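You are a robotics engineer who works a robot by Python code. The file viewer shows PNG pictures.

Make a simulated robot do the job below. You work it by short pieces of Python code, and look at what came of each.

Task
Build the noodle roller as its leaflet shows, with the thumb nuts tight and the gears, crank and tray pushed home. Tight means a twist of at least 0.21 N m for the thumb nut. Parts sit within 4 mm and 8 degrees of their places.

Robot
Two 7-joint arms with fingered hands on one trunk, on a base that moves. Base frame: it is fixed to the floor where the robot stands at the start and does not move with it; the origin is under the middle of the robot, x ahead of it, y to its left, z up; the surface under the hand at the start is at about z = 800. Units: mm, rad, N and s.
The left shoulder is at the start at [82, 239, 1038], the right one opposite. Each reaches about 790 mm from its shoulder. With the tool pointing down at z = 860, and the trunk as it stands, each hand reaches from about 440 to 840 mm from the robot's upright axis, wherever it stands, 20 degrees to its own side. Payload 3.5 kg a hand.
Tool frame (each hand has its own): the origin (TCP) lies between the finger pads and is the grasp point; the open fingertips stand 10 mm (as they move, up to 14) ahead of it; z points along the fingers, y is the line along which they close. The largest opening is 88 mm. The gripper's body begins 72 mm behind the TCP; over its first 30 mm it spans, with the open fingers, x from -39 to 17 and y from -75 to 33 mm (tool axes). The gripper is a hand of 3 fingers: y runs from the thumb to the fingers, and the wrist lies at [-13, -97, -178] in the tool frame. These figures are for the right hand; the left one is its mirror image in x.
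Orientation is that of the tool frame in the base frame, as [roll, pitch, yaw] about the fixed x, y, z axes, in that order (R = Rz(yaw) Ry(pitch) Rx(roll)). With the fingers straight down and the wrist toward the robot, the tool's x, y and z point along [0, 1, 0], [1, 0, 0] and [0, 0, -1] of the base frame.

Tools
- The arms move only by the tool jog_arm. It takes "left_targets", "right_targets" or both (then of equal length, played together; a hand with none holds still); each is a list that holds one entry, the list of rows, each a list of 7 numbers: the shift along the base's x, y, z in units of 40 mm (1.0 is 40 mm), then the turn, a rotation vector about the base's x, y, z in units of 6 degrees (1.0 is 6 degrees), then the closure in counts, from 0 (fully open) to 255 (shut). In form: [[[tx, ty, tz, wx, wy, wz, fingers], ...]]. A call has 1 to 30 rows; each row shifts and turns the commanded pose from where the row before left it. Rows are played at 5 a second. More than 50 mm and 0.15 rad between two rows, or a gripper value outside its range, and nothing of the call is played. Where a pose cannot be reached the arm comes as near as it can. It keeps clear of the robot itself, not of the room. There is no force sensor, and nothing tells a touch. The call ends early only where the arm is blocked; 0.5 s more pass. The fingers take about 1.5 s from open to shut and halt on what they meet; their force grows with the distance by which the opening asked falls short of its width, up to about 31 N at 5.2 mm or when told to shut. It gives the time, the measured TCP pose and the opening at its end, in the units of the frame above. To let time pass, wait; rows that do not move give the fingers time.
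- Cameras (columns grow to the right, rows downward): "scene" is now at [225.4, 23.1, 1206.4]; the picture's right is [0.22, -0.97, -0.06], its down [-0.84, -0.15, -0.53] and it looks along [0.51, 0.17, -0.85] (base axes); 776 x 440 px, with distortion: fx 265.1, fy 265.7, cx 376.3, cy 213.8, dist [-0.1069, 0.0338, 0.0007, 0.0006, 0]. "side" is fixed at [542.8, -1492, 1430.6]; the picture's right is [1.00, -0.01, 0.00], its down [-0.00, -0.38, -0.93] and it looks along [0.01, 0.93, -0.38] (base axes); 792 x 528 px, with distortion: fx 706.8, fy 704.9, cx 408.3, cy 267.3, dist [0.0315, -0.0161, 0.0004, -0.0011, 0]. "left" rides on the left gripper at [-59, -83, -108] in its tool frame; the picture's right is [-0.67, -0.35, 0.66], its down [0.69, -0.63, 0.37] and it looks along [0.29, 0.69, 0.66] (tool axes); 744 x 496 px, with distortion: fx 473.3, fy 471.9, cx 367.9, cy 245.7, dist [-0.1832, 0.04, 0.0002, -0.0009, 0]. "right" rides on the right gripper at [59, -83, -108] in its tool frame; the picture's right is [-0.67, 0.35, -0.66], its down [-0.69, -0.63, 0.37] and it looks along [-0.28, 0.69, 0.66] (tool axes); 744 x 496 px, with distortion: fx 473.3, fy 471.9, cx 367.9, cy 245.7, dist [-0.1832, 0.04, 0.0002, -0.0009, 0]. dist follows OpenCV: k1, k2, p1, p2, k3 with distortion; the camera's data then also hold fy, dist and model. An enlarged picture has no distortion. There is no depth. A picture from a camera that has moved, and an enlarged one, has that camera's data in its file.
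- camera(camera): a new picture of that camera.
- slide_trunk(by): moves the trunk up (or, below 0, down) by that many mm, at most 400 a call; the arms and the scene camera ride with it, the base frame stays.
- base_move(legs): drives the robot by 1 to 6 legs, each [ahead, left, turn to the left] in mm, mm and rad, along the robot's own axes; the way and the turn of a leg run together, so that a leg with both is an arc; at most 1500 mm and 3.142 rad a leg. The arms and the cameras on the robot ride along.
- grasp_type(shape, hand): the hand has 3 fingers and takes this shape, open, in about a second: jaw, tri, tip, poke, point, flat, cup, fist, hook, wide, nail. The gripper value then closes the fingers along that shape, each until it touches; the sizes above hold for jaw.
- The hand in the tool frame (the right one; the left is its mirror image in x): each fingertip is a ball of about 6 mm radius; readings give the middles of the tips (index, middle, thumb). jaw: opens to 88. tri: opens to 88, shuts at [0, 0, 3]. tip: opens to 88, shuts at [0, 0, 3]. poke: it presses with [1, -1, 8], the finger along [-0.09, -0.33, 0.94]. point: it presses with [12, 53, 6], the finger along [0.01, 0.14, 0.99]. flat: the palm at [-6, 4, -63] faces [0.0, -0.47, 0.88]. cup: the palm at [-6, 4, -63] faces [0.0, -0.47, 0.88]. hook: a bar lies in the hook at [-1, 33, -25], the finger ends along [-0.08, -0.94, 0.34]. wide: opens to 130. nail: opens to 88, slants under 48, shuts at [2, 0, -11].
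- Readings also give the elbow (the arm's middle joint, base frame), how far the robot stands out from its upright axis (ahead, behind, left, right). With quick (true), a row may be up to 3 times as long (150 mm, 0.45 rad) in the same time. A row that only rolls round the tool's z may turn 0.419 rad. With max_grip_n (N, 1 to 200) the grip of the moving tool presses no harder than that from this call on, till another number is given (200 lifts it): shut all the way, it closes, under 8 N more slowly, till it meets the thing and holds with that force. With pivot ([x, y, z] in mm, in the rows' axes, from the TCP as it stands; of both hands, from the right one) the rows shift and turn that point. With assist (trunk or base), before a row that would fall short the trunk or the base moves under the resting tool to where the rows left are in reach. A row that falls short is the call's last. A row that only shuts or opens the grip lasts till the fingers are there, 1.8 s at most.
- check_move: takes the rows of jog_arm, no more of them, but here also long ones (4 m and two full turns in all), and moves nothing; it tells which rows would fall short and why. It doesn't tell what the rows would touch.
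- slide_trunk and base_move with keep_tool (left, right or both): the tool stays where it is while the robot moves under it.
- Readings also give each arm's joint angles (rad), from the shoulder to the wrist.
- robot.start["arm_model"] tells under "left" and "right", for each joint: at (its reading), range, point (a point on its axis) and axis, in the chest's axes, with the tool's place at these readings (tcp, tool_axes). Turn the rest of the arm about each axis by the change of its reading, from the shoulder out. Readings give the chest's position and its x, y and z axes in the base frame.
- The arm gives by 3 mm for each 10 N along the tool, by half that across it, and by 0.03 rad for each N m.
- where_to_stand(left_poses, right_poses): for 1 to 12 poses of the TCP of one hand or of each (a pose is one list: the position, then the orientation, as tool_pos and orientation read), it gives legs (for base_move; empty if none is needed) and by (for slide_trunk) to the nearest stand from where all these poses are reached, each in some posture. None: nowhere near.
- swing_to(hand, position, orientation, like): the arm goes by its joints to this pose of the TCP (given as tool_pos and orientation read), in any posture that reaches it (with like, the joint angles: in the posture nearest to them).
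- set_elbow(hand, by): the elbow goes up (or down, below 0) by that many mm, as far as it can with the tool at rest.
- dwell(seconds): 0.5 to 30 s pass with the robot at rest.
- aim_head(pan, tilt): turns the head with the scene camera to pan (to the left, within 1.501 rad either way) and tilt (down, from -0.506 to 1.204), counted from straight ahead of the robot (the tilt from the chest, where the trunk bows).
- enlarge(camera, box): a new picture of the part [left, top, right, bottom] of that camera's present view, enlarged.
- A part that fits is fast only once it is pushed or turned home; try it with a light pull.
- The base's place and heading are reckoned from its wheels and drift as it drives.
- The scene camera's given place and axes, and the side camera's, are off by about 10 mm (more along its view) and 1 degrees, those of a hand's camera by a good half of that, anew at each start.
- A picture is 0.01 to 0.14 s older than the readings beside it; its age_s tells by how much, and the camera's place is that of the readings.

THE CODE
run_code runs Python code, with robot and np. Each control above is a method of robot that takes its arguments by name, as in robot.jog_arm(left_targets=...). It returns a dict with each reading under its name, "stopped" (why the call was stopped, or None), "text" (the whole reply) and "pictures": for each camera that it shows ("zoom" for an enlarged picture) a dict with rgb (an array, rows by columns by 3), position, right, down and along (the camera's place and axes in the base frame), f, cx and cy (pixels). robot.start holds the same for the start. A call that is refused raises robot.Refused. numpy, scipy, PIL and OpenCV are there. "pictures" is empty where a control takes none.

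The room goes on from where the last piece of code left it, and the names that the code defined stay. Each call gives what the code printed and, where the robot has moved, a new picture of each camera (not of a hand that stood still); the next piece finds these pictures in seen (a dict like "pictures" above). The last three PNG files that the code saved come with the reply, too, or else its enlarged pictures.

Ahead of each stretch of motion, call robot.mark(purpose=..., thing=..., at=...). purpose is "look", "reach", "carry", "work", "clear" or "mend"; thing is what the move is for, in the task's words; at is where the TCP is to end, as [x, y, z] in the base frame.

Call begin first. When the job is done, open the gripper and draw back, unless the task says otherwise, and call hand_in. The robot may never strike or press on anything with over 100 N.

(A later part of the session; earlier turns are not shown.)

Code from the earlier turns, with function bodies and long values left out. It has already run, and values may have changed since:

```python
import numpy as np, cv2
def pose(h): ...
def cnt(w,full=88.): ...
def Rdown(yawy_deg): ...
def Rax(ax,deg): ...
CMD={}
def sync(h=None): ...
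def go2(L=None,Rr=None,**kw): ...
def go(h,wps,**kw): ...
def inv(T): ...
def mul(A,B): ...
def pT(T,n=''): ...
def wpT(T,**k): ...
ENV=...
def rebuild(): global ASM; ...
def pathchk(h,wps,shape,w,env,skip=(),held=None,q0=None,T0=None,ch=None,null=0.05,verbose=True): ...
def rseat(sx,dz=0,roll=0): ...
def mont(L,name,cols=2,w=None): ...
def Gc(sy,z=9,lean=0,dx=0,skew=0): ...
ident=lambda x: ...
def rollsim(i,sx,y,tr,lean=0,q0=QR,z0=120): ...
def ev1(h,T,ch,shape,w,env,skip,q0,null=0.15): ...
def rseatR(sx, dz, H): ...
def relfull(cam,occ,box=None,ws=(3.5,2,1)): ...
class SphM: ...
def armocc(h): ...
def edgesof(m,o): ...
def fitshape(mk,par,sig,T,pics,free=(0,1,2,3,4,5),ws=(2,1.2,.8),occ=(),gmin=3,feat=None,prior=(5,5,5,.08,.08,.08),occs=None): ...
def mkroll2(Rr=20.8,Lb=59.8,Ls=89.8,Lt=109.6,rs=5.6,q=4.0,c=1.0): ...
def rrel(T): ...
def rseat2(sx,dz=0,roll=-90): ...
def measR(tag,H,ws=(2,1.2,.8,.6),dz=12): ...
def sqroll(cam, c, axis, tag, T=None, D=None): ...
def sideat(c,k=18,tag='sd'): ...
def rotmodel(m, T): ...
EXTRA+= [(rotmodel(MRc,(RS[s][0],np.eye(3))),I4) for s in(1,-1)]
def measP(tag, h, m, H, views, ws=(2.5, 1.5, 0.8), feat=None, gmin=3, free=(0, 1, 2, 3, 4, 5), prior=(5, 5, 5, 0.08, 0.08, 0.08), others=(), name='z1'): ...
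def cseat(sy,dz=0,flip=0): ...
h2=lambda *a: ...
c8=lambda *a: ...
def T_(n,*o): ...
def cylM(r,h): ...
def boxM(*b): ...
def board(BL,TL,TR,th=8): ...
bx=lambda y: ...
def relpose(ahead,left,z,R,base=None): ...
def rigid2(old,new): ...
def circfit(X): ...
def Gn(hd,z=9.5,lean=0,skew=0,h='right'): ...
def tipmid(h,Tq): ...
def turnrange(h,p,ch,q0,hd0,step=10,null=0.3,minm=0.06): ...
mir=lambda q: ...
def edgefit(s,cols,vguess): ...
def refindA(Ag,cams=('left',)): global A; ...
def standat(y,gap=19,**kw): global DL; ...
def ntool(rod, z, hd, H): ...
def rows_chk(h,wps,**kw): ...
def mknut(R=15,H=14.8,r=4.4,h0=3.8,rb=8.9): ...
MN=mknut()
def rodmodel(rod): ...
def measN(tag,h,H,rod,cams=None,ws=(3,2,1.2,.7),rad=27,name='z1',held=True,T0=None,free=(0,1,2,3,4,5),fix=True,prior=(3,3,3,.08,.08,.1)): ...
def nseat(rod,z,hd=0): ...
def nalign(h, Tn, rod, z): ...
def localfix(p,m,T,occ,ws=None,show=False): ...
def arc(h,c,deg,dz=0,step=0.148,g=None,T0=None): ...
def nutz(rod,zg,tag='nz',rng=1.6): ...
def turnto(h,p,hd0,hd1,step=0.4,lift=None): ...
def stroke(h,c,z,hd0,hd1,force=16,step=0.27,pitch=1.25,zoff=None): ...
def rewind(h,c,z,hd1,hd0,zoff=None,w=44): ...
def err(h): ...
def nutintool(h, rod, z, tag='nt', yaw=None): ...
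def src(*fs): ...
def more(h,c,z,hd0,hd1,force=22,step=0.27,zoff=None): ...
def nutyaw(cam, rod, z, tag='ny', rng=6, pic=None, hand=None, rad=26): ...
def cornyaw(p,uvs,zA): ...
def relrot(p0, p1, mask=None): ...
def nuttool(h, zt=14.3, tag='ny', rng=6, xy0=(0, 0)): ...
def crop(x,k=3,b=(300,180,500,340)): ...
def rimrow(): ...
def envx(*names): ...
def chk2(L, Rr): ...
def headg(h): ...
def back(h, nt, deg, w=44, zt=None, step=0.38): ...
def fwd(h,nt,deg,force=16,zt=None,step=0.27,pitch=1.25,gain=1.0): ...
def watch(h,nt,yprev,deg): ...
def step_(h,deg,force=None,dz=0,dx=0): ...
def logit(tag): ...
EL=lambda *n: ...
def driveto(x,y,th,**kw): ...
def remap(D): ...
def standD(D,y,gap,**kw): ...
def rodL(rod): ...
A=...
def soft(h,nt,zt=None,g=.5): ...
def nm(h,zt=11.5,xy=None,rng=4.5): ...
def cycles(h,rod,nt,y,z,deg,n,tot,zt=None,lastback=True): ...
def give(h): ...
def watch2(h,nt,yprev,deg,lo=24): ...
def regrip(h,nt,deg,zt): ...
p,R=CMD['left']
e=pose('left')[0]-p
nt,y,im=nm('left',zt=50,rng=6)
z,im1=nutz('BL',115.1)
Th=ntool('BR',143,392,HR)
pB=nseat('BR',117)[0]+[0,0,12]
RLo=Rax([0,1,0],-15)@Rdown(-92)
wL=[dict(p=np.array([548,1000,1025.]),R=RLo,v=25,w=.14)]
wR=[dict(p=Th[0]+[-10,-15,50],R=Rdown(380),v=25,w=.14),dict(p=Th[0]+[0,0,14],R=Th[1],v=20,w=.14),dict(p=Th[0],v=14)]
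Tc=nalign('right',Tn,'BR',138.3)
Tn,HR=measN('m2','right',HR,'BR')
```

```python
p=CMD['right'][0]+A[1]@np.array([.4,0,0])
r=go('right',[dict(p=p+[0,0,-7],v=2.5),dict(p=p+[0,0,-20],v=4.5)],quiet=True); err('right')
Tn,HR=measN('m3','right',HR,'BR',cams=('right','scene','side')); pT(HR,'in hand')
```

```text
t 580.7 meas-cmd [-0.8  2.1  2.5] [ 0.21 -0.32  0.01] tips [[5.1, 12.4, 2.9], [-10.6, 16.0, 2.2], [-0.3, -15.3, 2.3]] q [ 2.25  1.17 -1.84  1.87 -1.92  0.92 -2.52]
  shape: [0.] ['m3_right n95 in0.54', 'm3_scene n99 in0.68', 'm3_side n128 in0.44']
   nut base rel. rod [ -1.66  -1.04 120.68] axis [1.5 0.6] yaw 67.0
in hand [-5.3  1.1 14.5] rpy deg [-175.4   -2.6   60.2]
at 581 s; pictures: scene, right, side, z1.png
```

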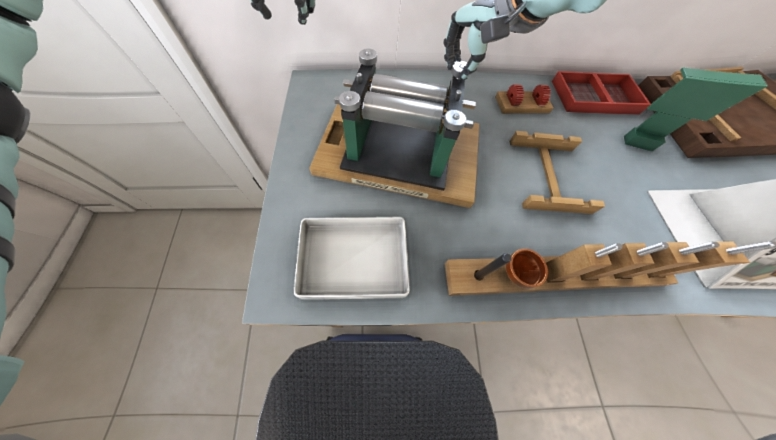

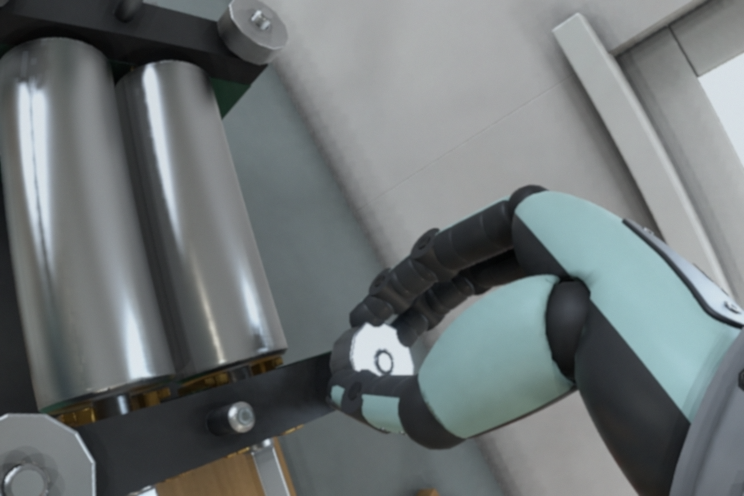

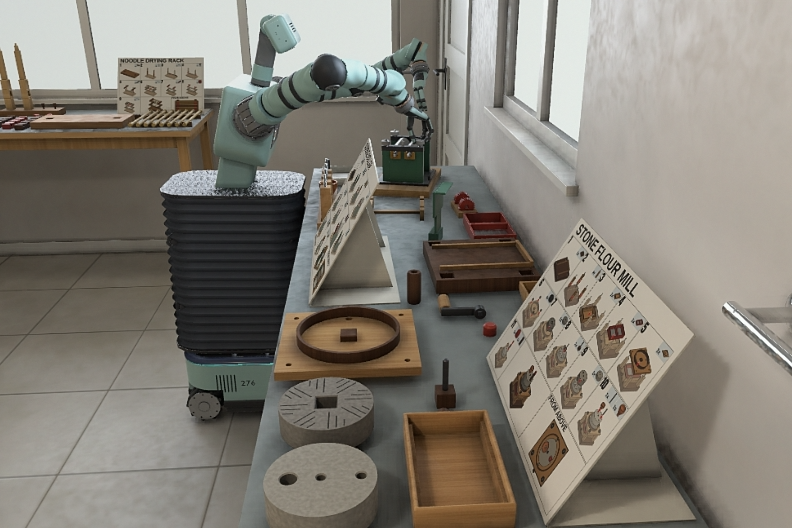

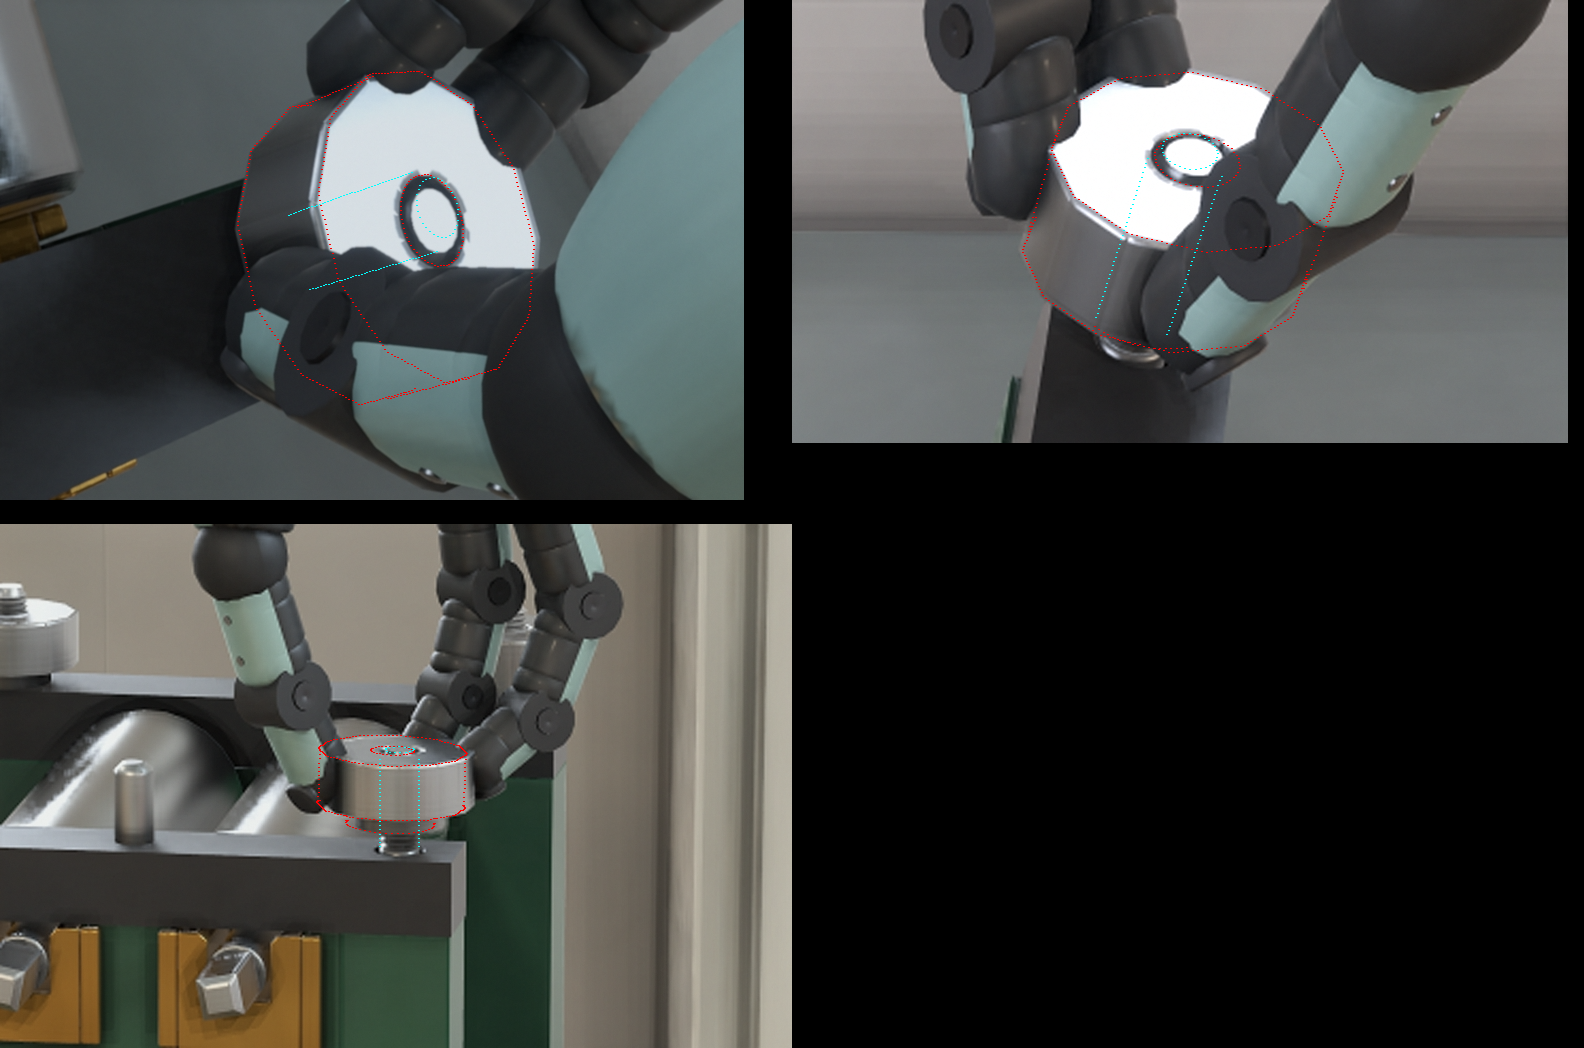

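```python
robot.mark(purpose='work',thing='thumb nut',at=[float(x) for x in CMD['right'][0]])
nt,y0,im=nm('right',xy=(-4,1)); print(nt,y0)
cF=(CMD['right'][0]+CMD['right'][1]@np.array([-4.2,1.3,14]))
r=go('right',arc('right',cF,-158,dz=-1.6,step=0.27,T0=(CMD['right'][0]+[0,0,-1],CMD['right'][1])),quick=True,quiet=True); print(r['stopped']); err('right')
nt,y,im=nm('right',xy=(-4,1)); z,im1=nutz('BR',119.7); ims=[im,im1]; print(nt,y)
back('right',nt,160,zt=12.0); err('right'); nt,y,im=nm('right'); z,im1=nutz('BR',z); ims+=[im,im1]; print(nt,y,headg('right'))
mont(ims,'z1')
```

```text
[-4.447  0.696 12.525] 7.9451529318444685
None
   t 583.3 meas-cmd [ 1.3 -0.6  3.4] [-0.57  0.26  0.05] tips [[5.7, 12.9, 2.6], [-8.9, 18.2, 2.7], [0.2, -13.0, 1.5]] q [ 2.25  0.27 -2.47  0.56 -1.82  2.8  -1.68]
   nut z 119.70 gap 4.40
[-3.328  2.279 10.566] 4.093534962789914
   t 587.2 meas-cmd [-0.3  2.9  0.3] [ 0.21 -0.11 -0.01] tips [[4.6, 28.4, 3.2], [-9.5, 28.1, 2.6], [-0.2, -27.4, 3.5]] q [ 2.21  1.18 -1.82  1.83 -1.83  0.91 -2.64]
   nut z 119.90 gap 4.60
[-0.133  0.123 10.204] 0.5841462716151113 34.00143855969606
at 587 s; pictures: scene, right, side, z1.png
```

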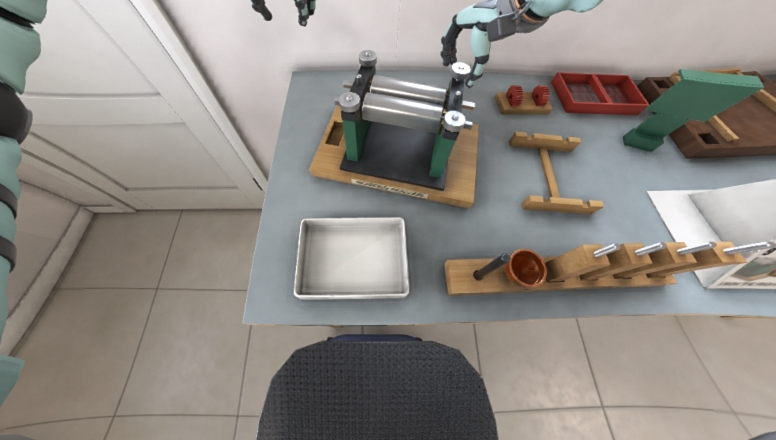

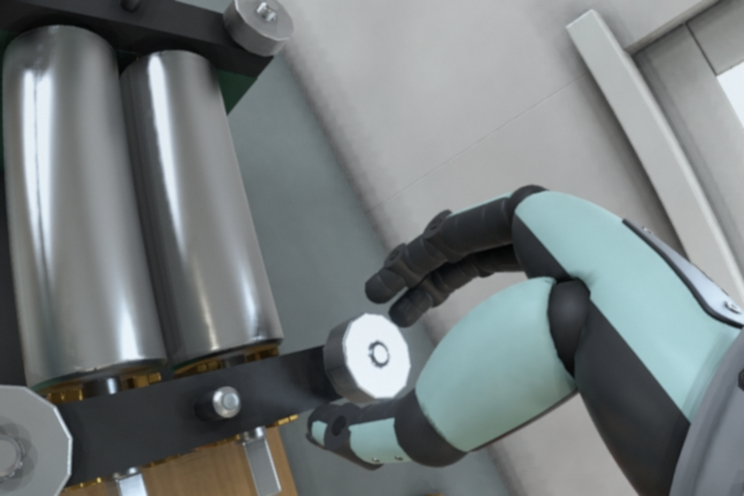

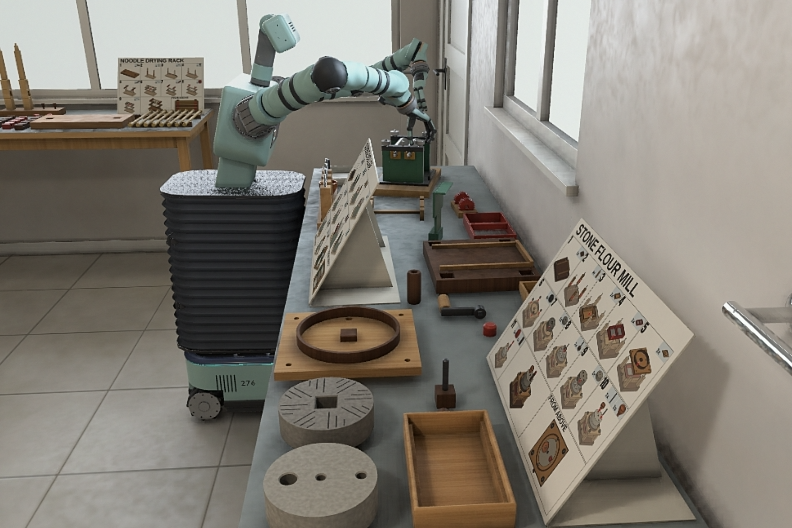

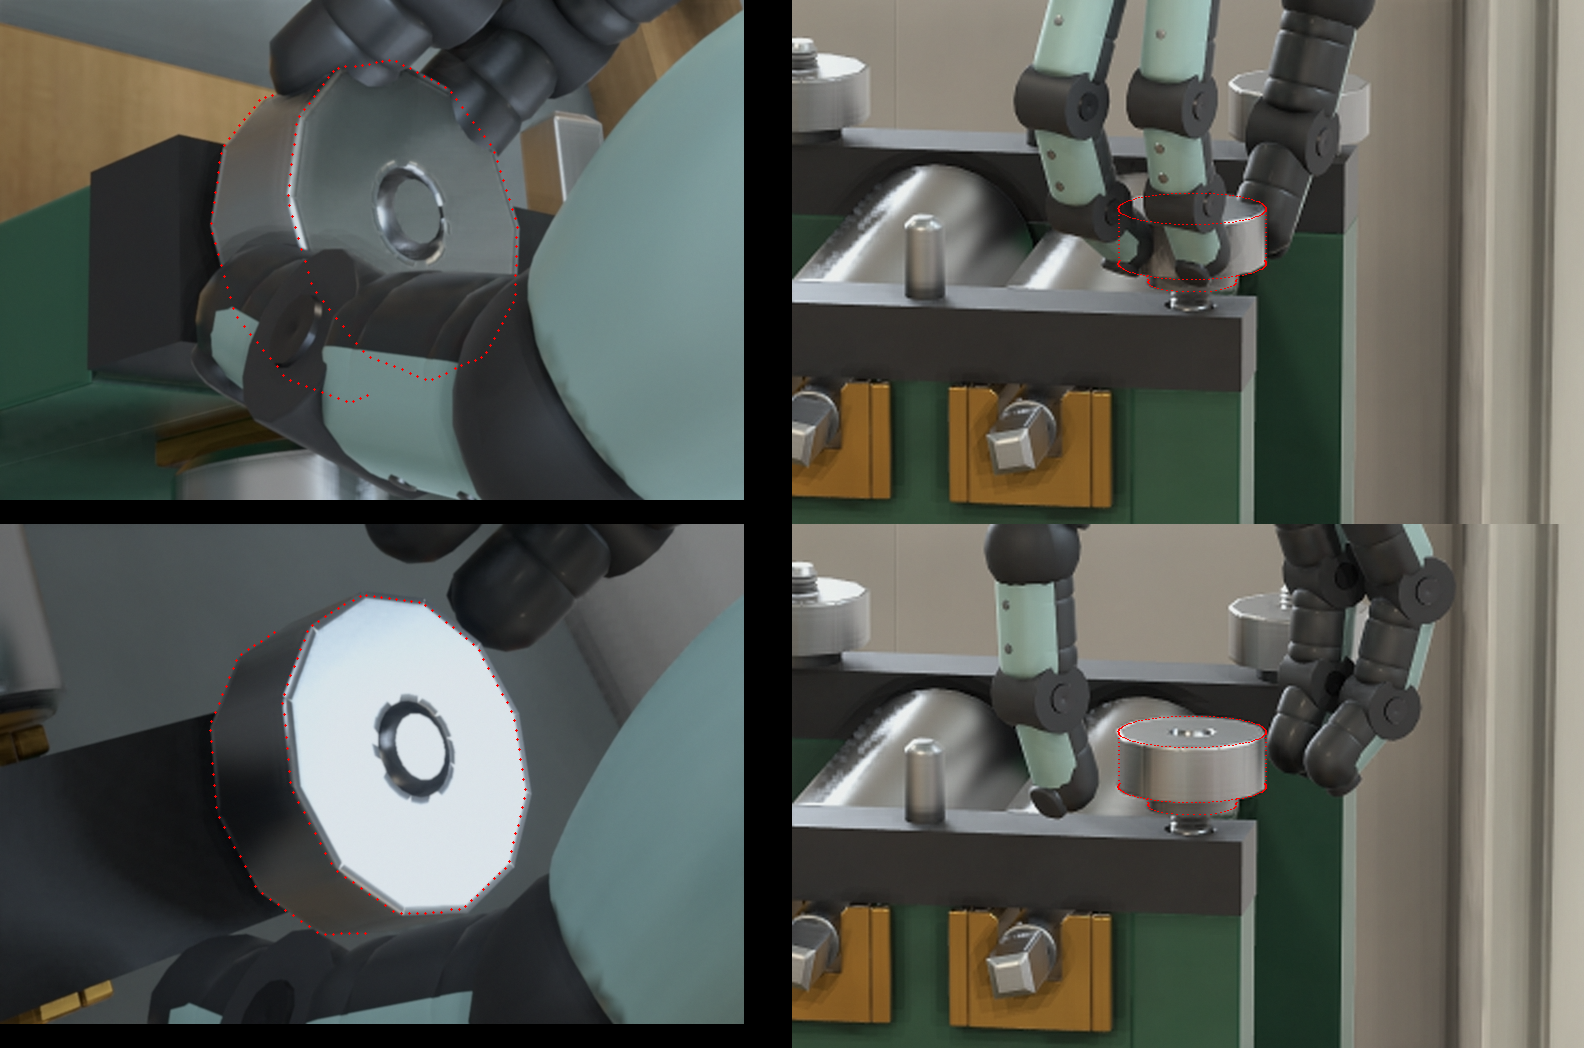

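```python
tot=157; z=119.8
nt,y,z,tot=cycles('right','BR',nt,y,z,159,2,tot)
```

```text
nut z 119.28 gap 3.98
stroke 164 tot 321 nt [1.5 2.1 9.1] e [ 1.9  2.  -0.1] | back nt [ 1.5  0.1 13.8] dy 0.1 z pred 119.23 t 594
   nut z 118.79 gap 3.49
stroke 156 tot 478 nt [ 1.2  1.1 10.4] e [-0.2  1.3  0.1] | back nt [ 0.3  0.9 12.3] dy 0.9 z pred 118.69 t 602
at 602 s; pictures: scene, side, z1.png
```

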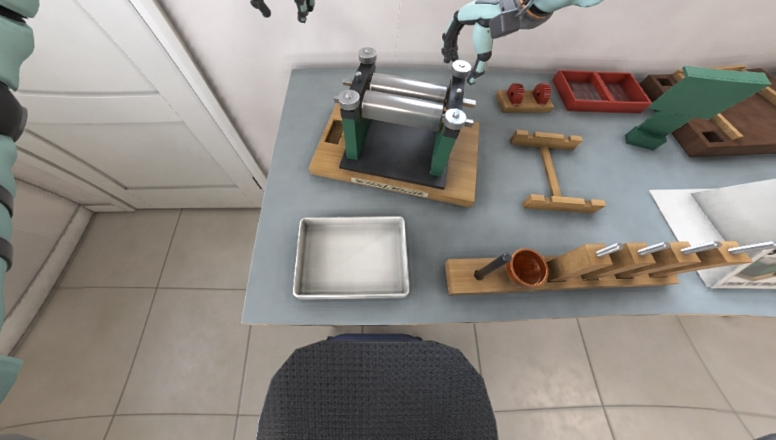

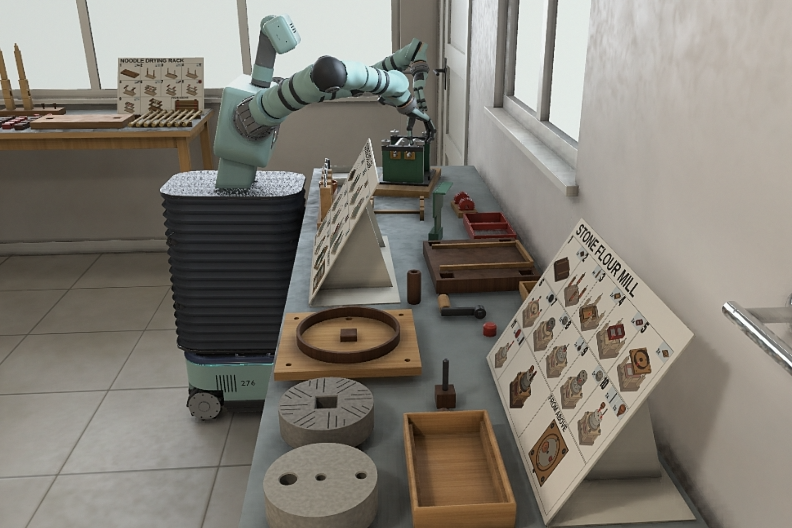

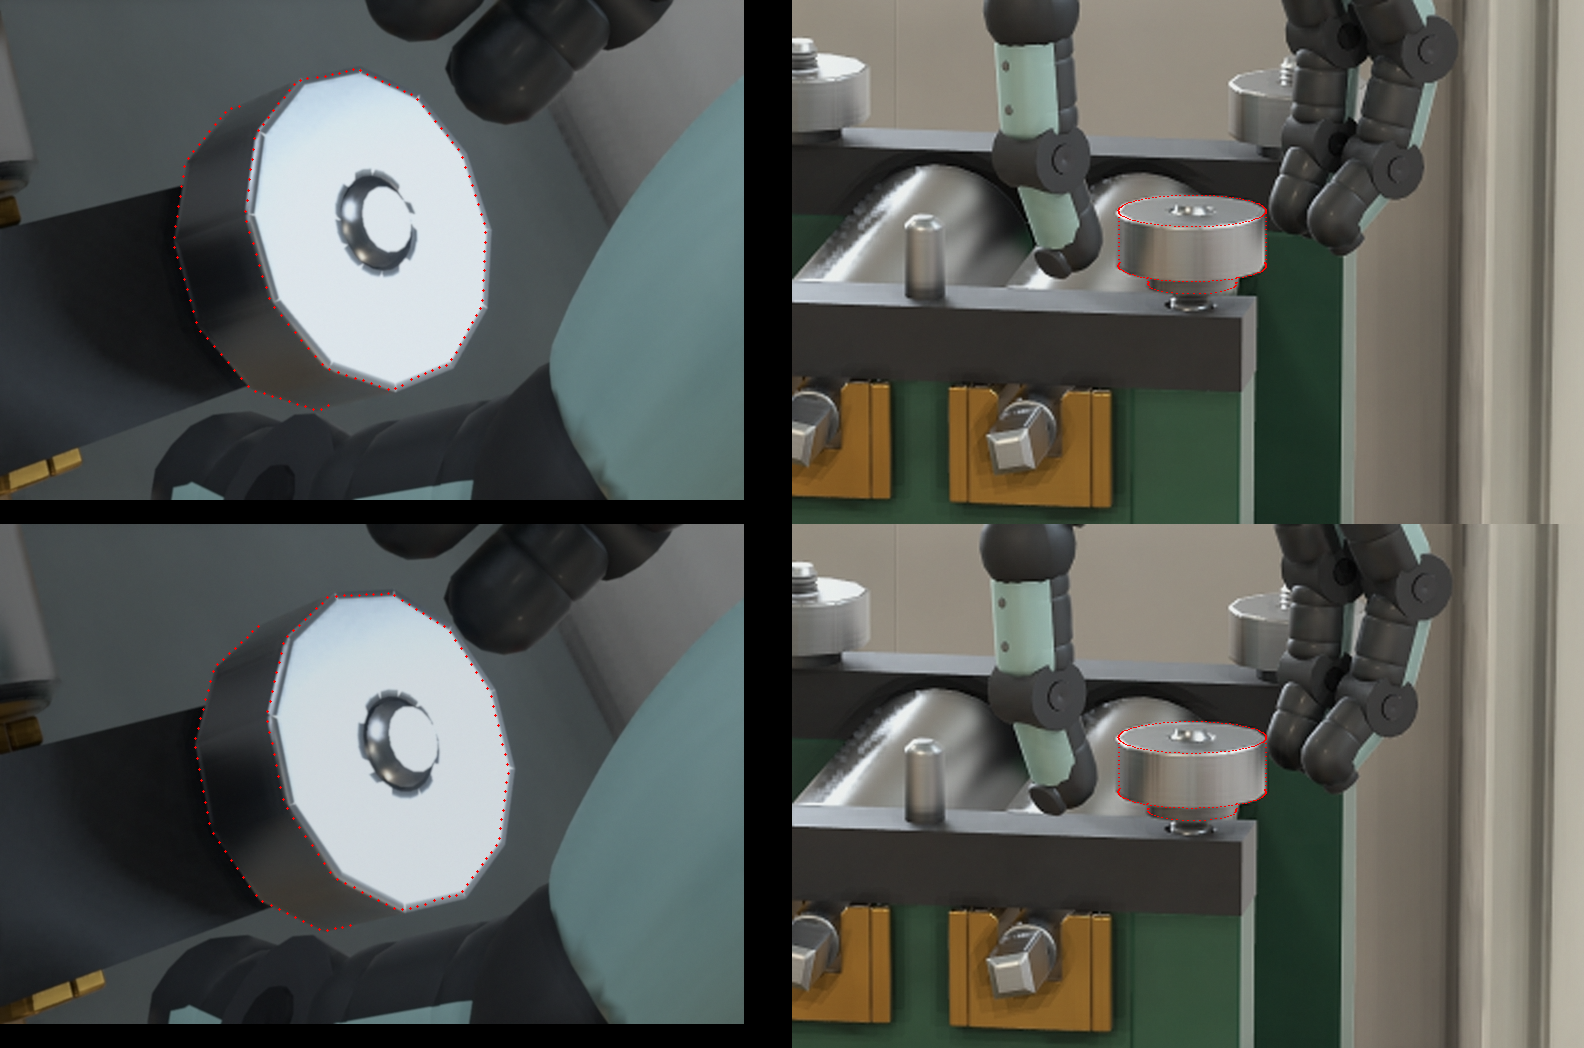

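```python
nt,y,z,tot=cycles('right','BR',nt,y,z,159,6,tot)
```

```text
nut z 118.21 gap 2.91
stroke 151 tot 629 nt [1.6 0.7 8.9] e [-0.1  0.9 -1.4] | back nt [ 0.2  0.2 14.1] dy 0.4 z pred 118.16 t 609
   nut z 117.84 gap 2.54
stroke 151 tot 780 nt [0.5 0.4 8.8] e [ 0.8  0.8 -2.2] | back nt [-0.   0.7 13.3] dy -0.9 z pred 117.64 t 616
   nut z 116.84 gap 1.54
stroke 157 tot 937 nt [ 0.4  0.9 10.8] e [ 0.1  0.5 -1.8] | back nt [ 1.   0.1 13. ] dy 1.3 z pred 117.09 t 624
   nut z 116.63 gap 1.33
stroke 149 tot 1086 nt [0.4 1.  8.9] e [ 0.8 -1.5 -2.5] | back nt [-0.1  0.1 13.9] dy -1.0 z pred 116.58 t 631
   nut z 115.84 gap 0.54
stroke 155 tot 1240 nt [-0.9  0.5  9.1] e [ 1.4 -0.9 -2.8] | back nt [-0.5  0.5 13.3] dy -0.5 z pred 116.04 t 638
   nut z 115.48 gap 0.18
stroke 162 tot 1402 nt [1.6 1.1 9.6] e [-0.6  1.6 -3.2] | back nt [ 0.2  0.5 13.6] dy 3.8 z pred 115.48 t 645
at 645 s; pictures: scene, side, z1.png
```

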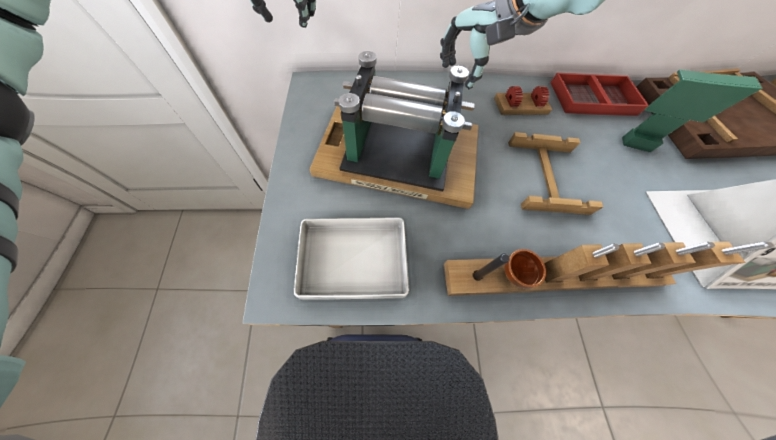

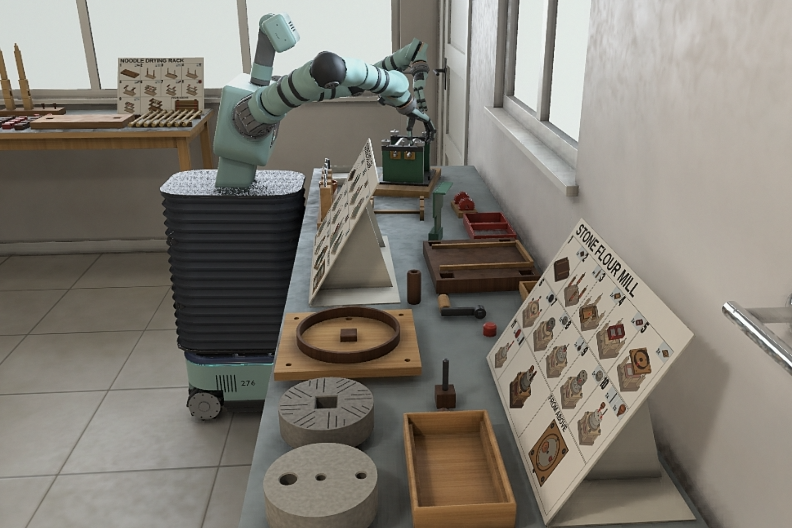

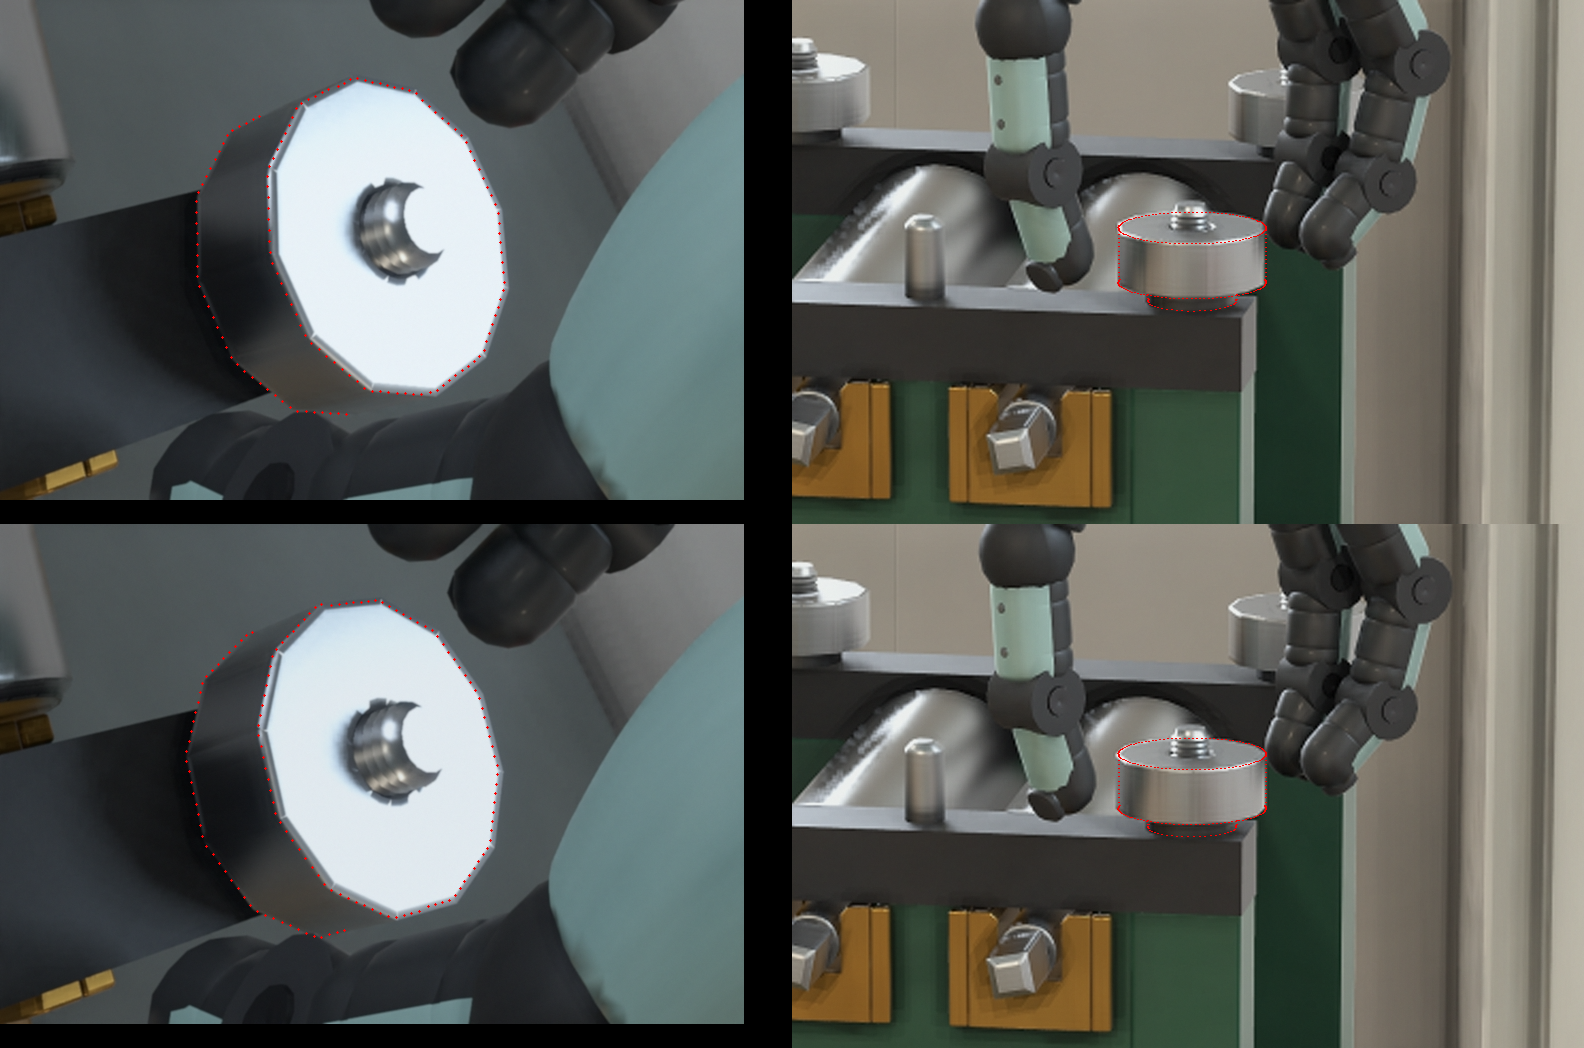

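```python
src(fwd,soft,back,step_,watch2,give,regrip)
print(nt,y,z,tot,headg('right'))
```

```text
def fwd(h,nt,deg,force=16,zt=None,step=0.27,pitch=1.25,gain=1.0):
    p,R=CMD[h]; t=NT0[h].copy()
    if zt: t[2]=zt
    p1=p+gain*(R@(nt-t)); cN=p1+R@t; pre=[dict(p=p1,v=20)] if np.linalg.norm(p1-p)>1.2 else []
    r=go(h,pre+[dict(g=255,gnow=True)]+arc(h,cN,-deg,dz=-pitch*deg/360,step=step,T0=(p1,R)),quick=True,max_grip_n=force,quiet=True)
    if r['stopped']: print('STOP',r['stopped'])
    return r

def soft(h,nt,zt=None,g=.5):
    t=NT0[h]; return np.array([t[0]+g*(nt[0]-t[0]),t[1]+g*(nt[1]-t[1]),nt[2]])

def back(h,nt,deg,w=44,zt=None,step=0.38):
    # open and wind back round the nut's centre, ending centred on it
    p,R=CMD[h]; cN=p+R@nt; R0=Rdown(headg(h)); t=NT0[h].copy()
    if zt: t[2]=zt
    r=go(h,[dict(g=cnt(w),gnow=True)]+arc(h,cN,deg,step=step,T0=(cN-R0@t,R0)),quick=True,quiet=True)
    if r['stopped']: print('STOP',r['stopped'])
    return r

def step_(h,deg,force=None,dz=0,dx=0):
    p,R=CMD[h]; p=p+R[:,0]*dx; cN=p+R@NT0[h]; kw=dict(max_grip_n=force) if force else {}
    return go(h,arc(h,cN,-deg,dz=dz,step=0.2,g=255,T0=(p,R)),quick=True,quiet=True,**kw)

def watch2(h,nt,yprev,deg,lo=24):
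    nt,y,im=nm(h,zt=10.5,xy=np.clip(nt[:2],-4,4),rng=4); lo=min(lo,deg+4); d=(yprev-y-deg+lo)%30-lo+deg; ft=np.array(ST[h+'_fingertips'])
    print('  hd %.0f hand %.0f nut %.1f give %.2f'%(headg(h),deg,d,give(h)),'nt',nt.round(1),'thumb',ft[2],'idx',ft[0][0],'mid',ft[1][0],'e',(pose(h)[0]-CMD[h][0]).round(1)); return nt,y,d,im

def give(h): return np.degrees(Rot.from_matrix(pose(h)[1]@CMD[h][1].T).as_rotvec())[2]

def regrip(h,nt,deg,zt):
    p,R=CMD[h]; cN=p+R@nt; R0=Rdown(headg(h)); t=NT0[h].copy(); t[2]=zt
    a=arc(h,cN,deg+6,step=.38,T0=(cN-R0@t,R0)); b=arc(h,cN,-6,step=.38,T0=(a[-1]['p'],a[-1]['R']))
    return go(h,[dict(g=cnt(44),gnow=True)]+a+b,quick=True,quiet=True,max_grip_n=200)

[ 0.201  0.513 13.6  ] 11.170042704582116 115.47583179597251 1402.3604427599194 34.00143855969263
at 645 s; pictures: none, as the robot has not moved
```

```python
h='right'
robot.mark(purpose='work',thing='thumb nut',at=[float(v) for v in CMD[h][0]])
r=fwd(h,soft(h,nt,g=.6),90,force=23,zt=9.8)
nt,y,d,im=watch2(h,nt,y,90,lo=20); tot+=d; z-=d*1.25/360; print(tot,z)
zm,im1=nutz('BR',z); mont([im,im1],'z1')
```

```text
hd -56 hand 90 nut 74.1 give 0.38 nt [-0.9  2.6  8.6] thumb [ -1.3 -15.2   2.2] idx 6.6 mid -10.5 e [-0.7  2.6 -4.2]
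1476.4226426429477 115.21867137971199
   nut z 115.27 gap -0.03
at 648 s; pictures: scene, right, side, z1.png
```

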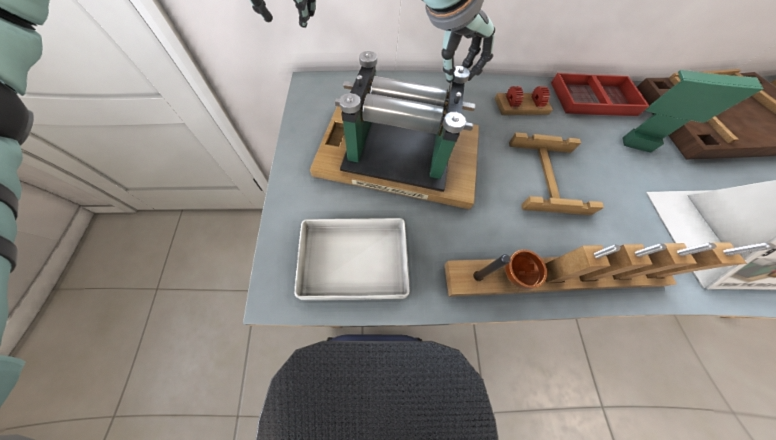

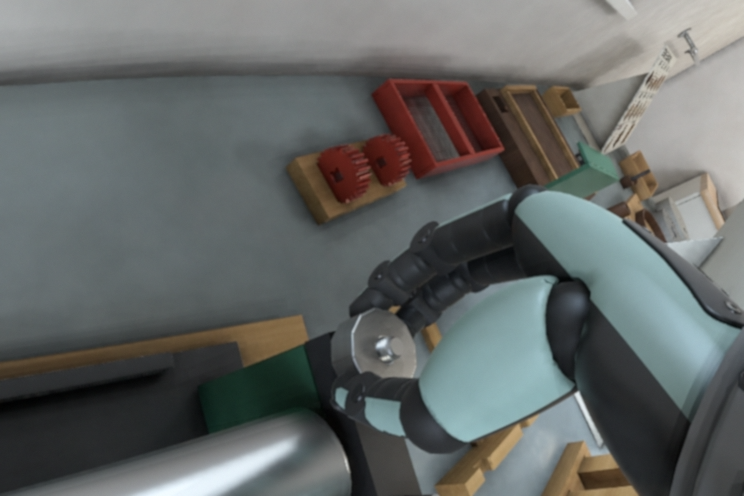

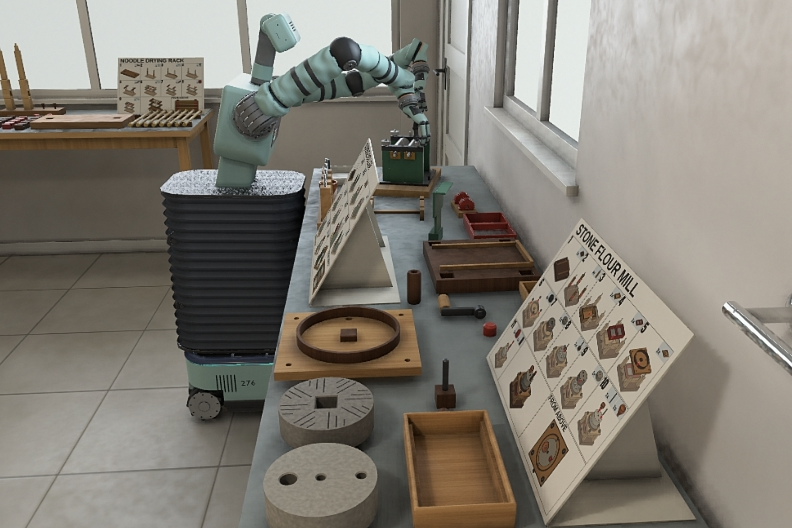

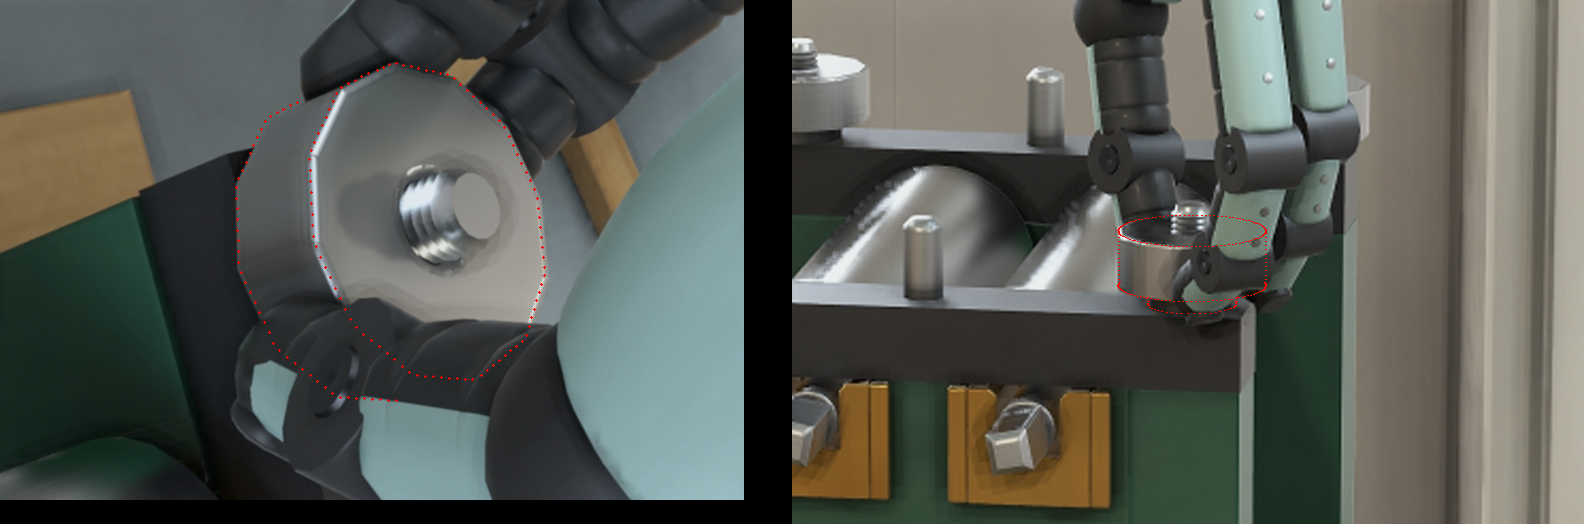

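```python
r=step_(h,20,force=26,dz=1.2)
nt,y,d,im=watch2(h,nt,y,20,lo=20); tot+=d; z-=d*1.25/360; print(tot,z)
zm,im1=nutz('BR',z); mont([im,im1],'z1')
```

```text
hd -76 hand 20 nut 5.5 give 0.27 nt [-0.7  1.7  8.7] thumb [  3.3 -15.    2.1] idx 0.4 mid -7.9 e [ 1.   0.8 -5.6]
1481.9478763811378 115.19948654034327
   nut z 114.80 gap -0.50
at 649 s; pictures: scene, right, side, z1.png
```

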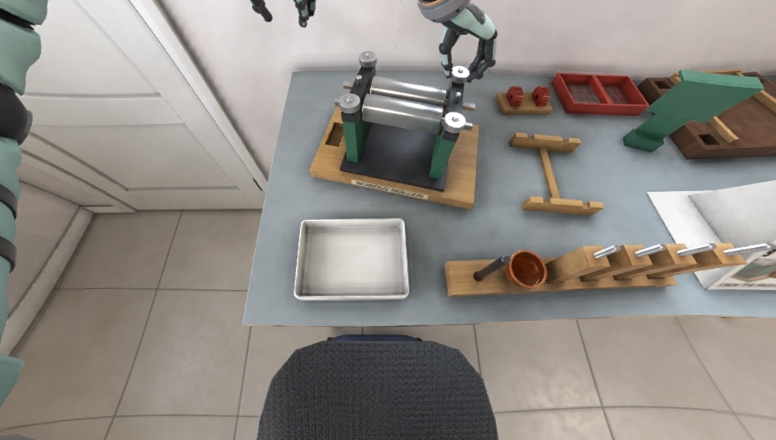

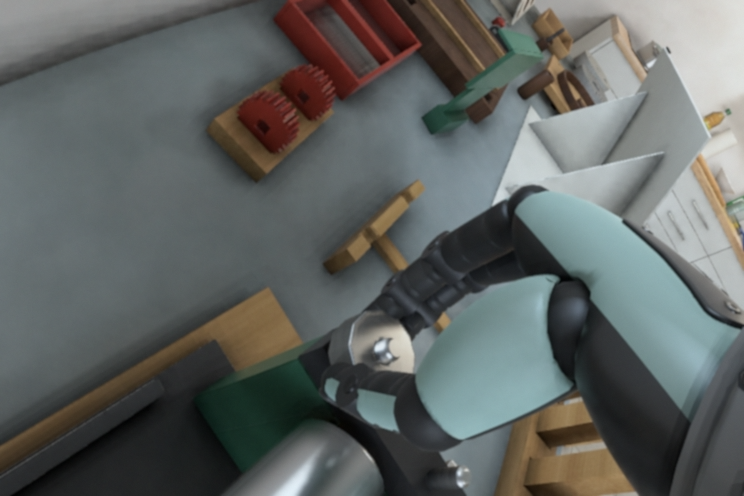

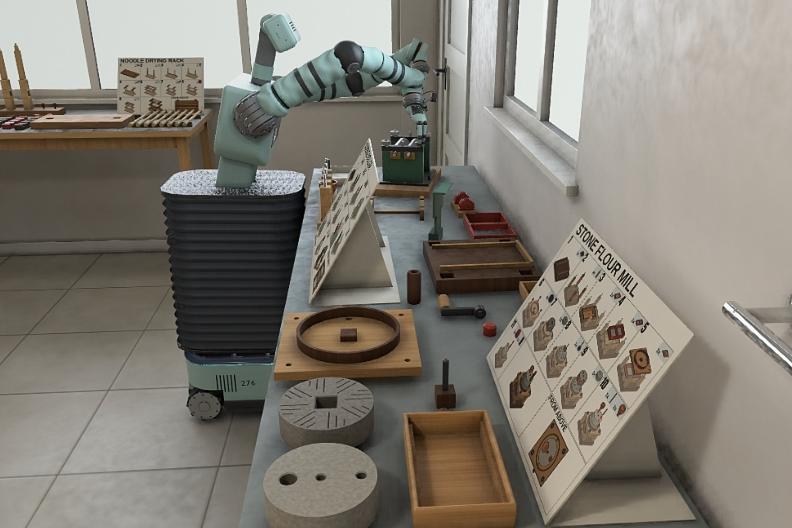

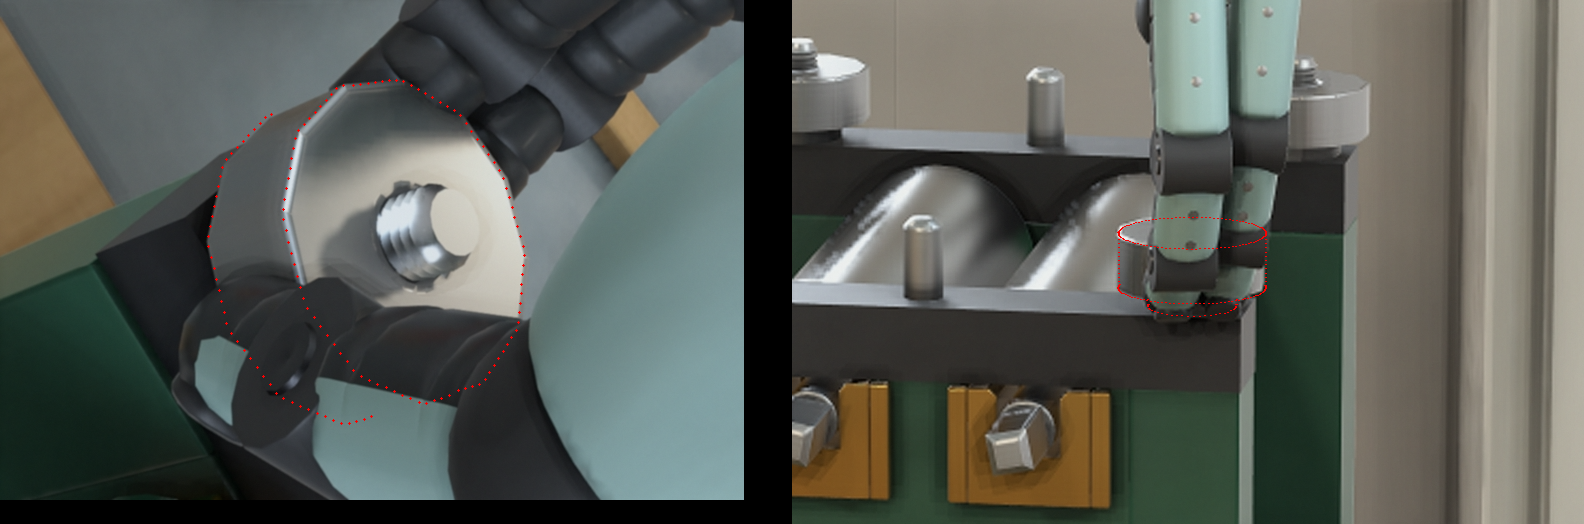

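```python
n2=soft(h,nt,g=.4); n2[2]=11.1
r=regrip(h,n2,75,10.5)
nt,y,d,im=watch2(h,nt,y,0,lo=15); tot+=d; z-=d*1.25/360; print(tot,z)
zm,im1=nutz('BR',z); mont([im,im1],'z1')
```

```text
hd -1 hand 0 nut 1.3 give 0.61 nt [-0.1  1.  10.1] thumb [ -0.4 -29.1   2.9] idx 5.7 mid -10.1 e [-1.5  3.  -5.3]
1483.2494985720866 115.19496701884692
   nut z 115.34 gap 0.04
at 652 s; pictures: scene, right, side, z1.png
```

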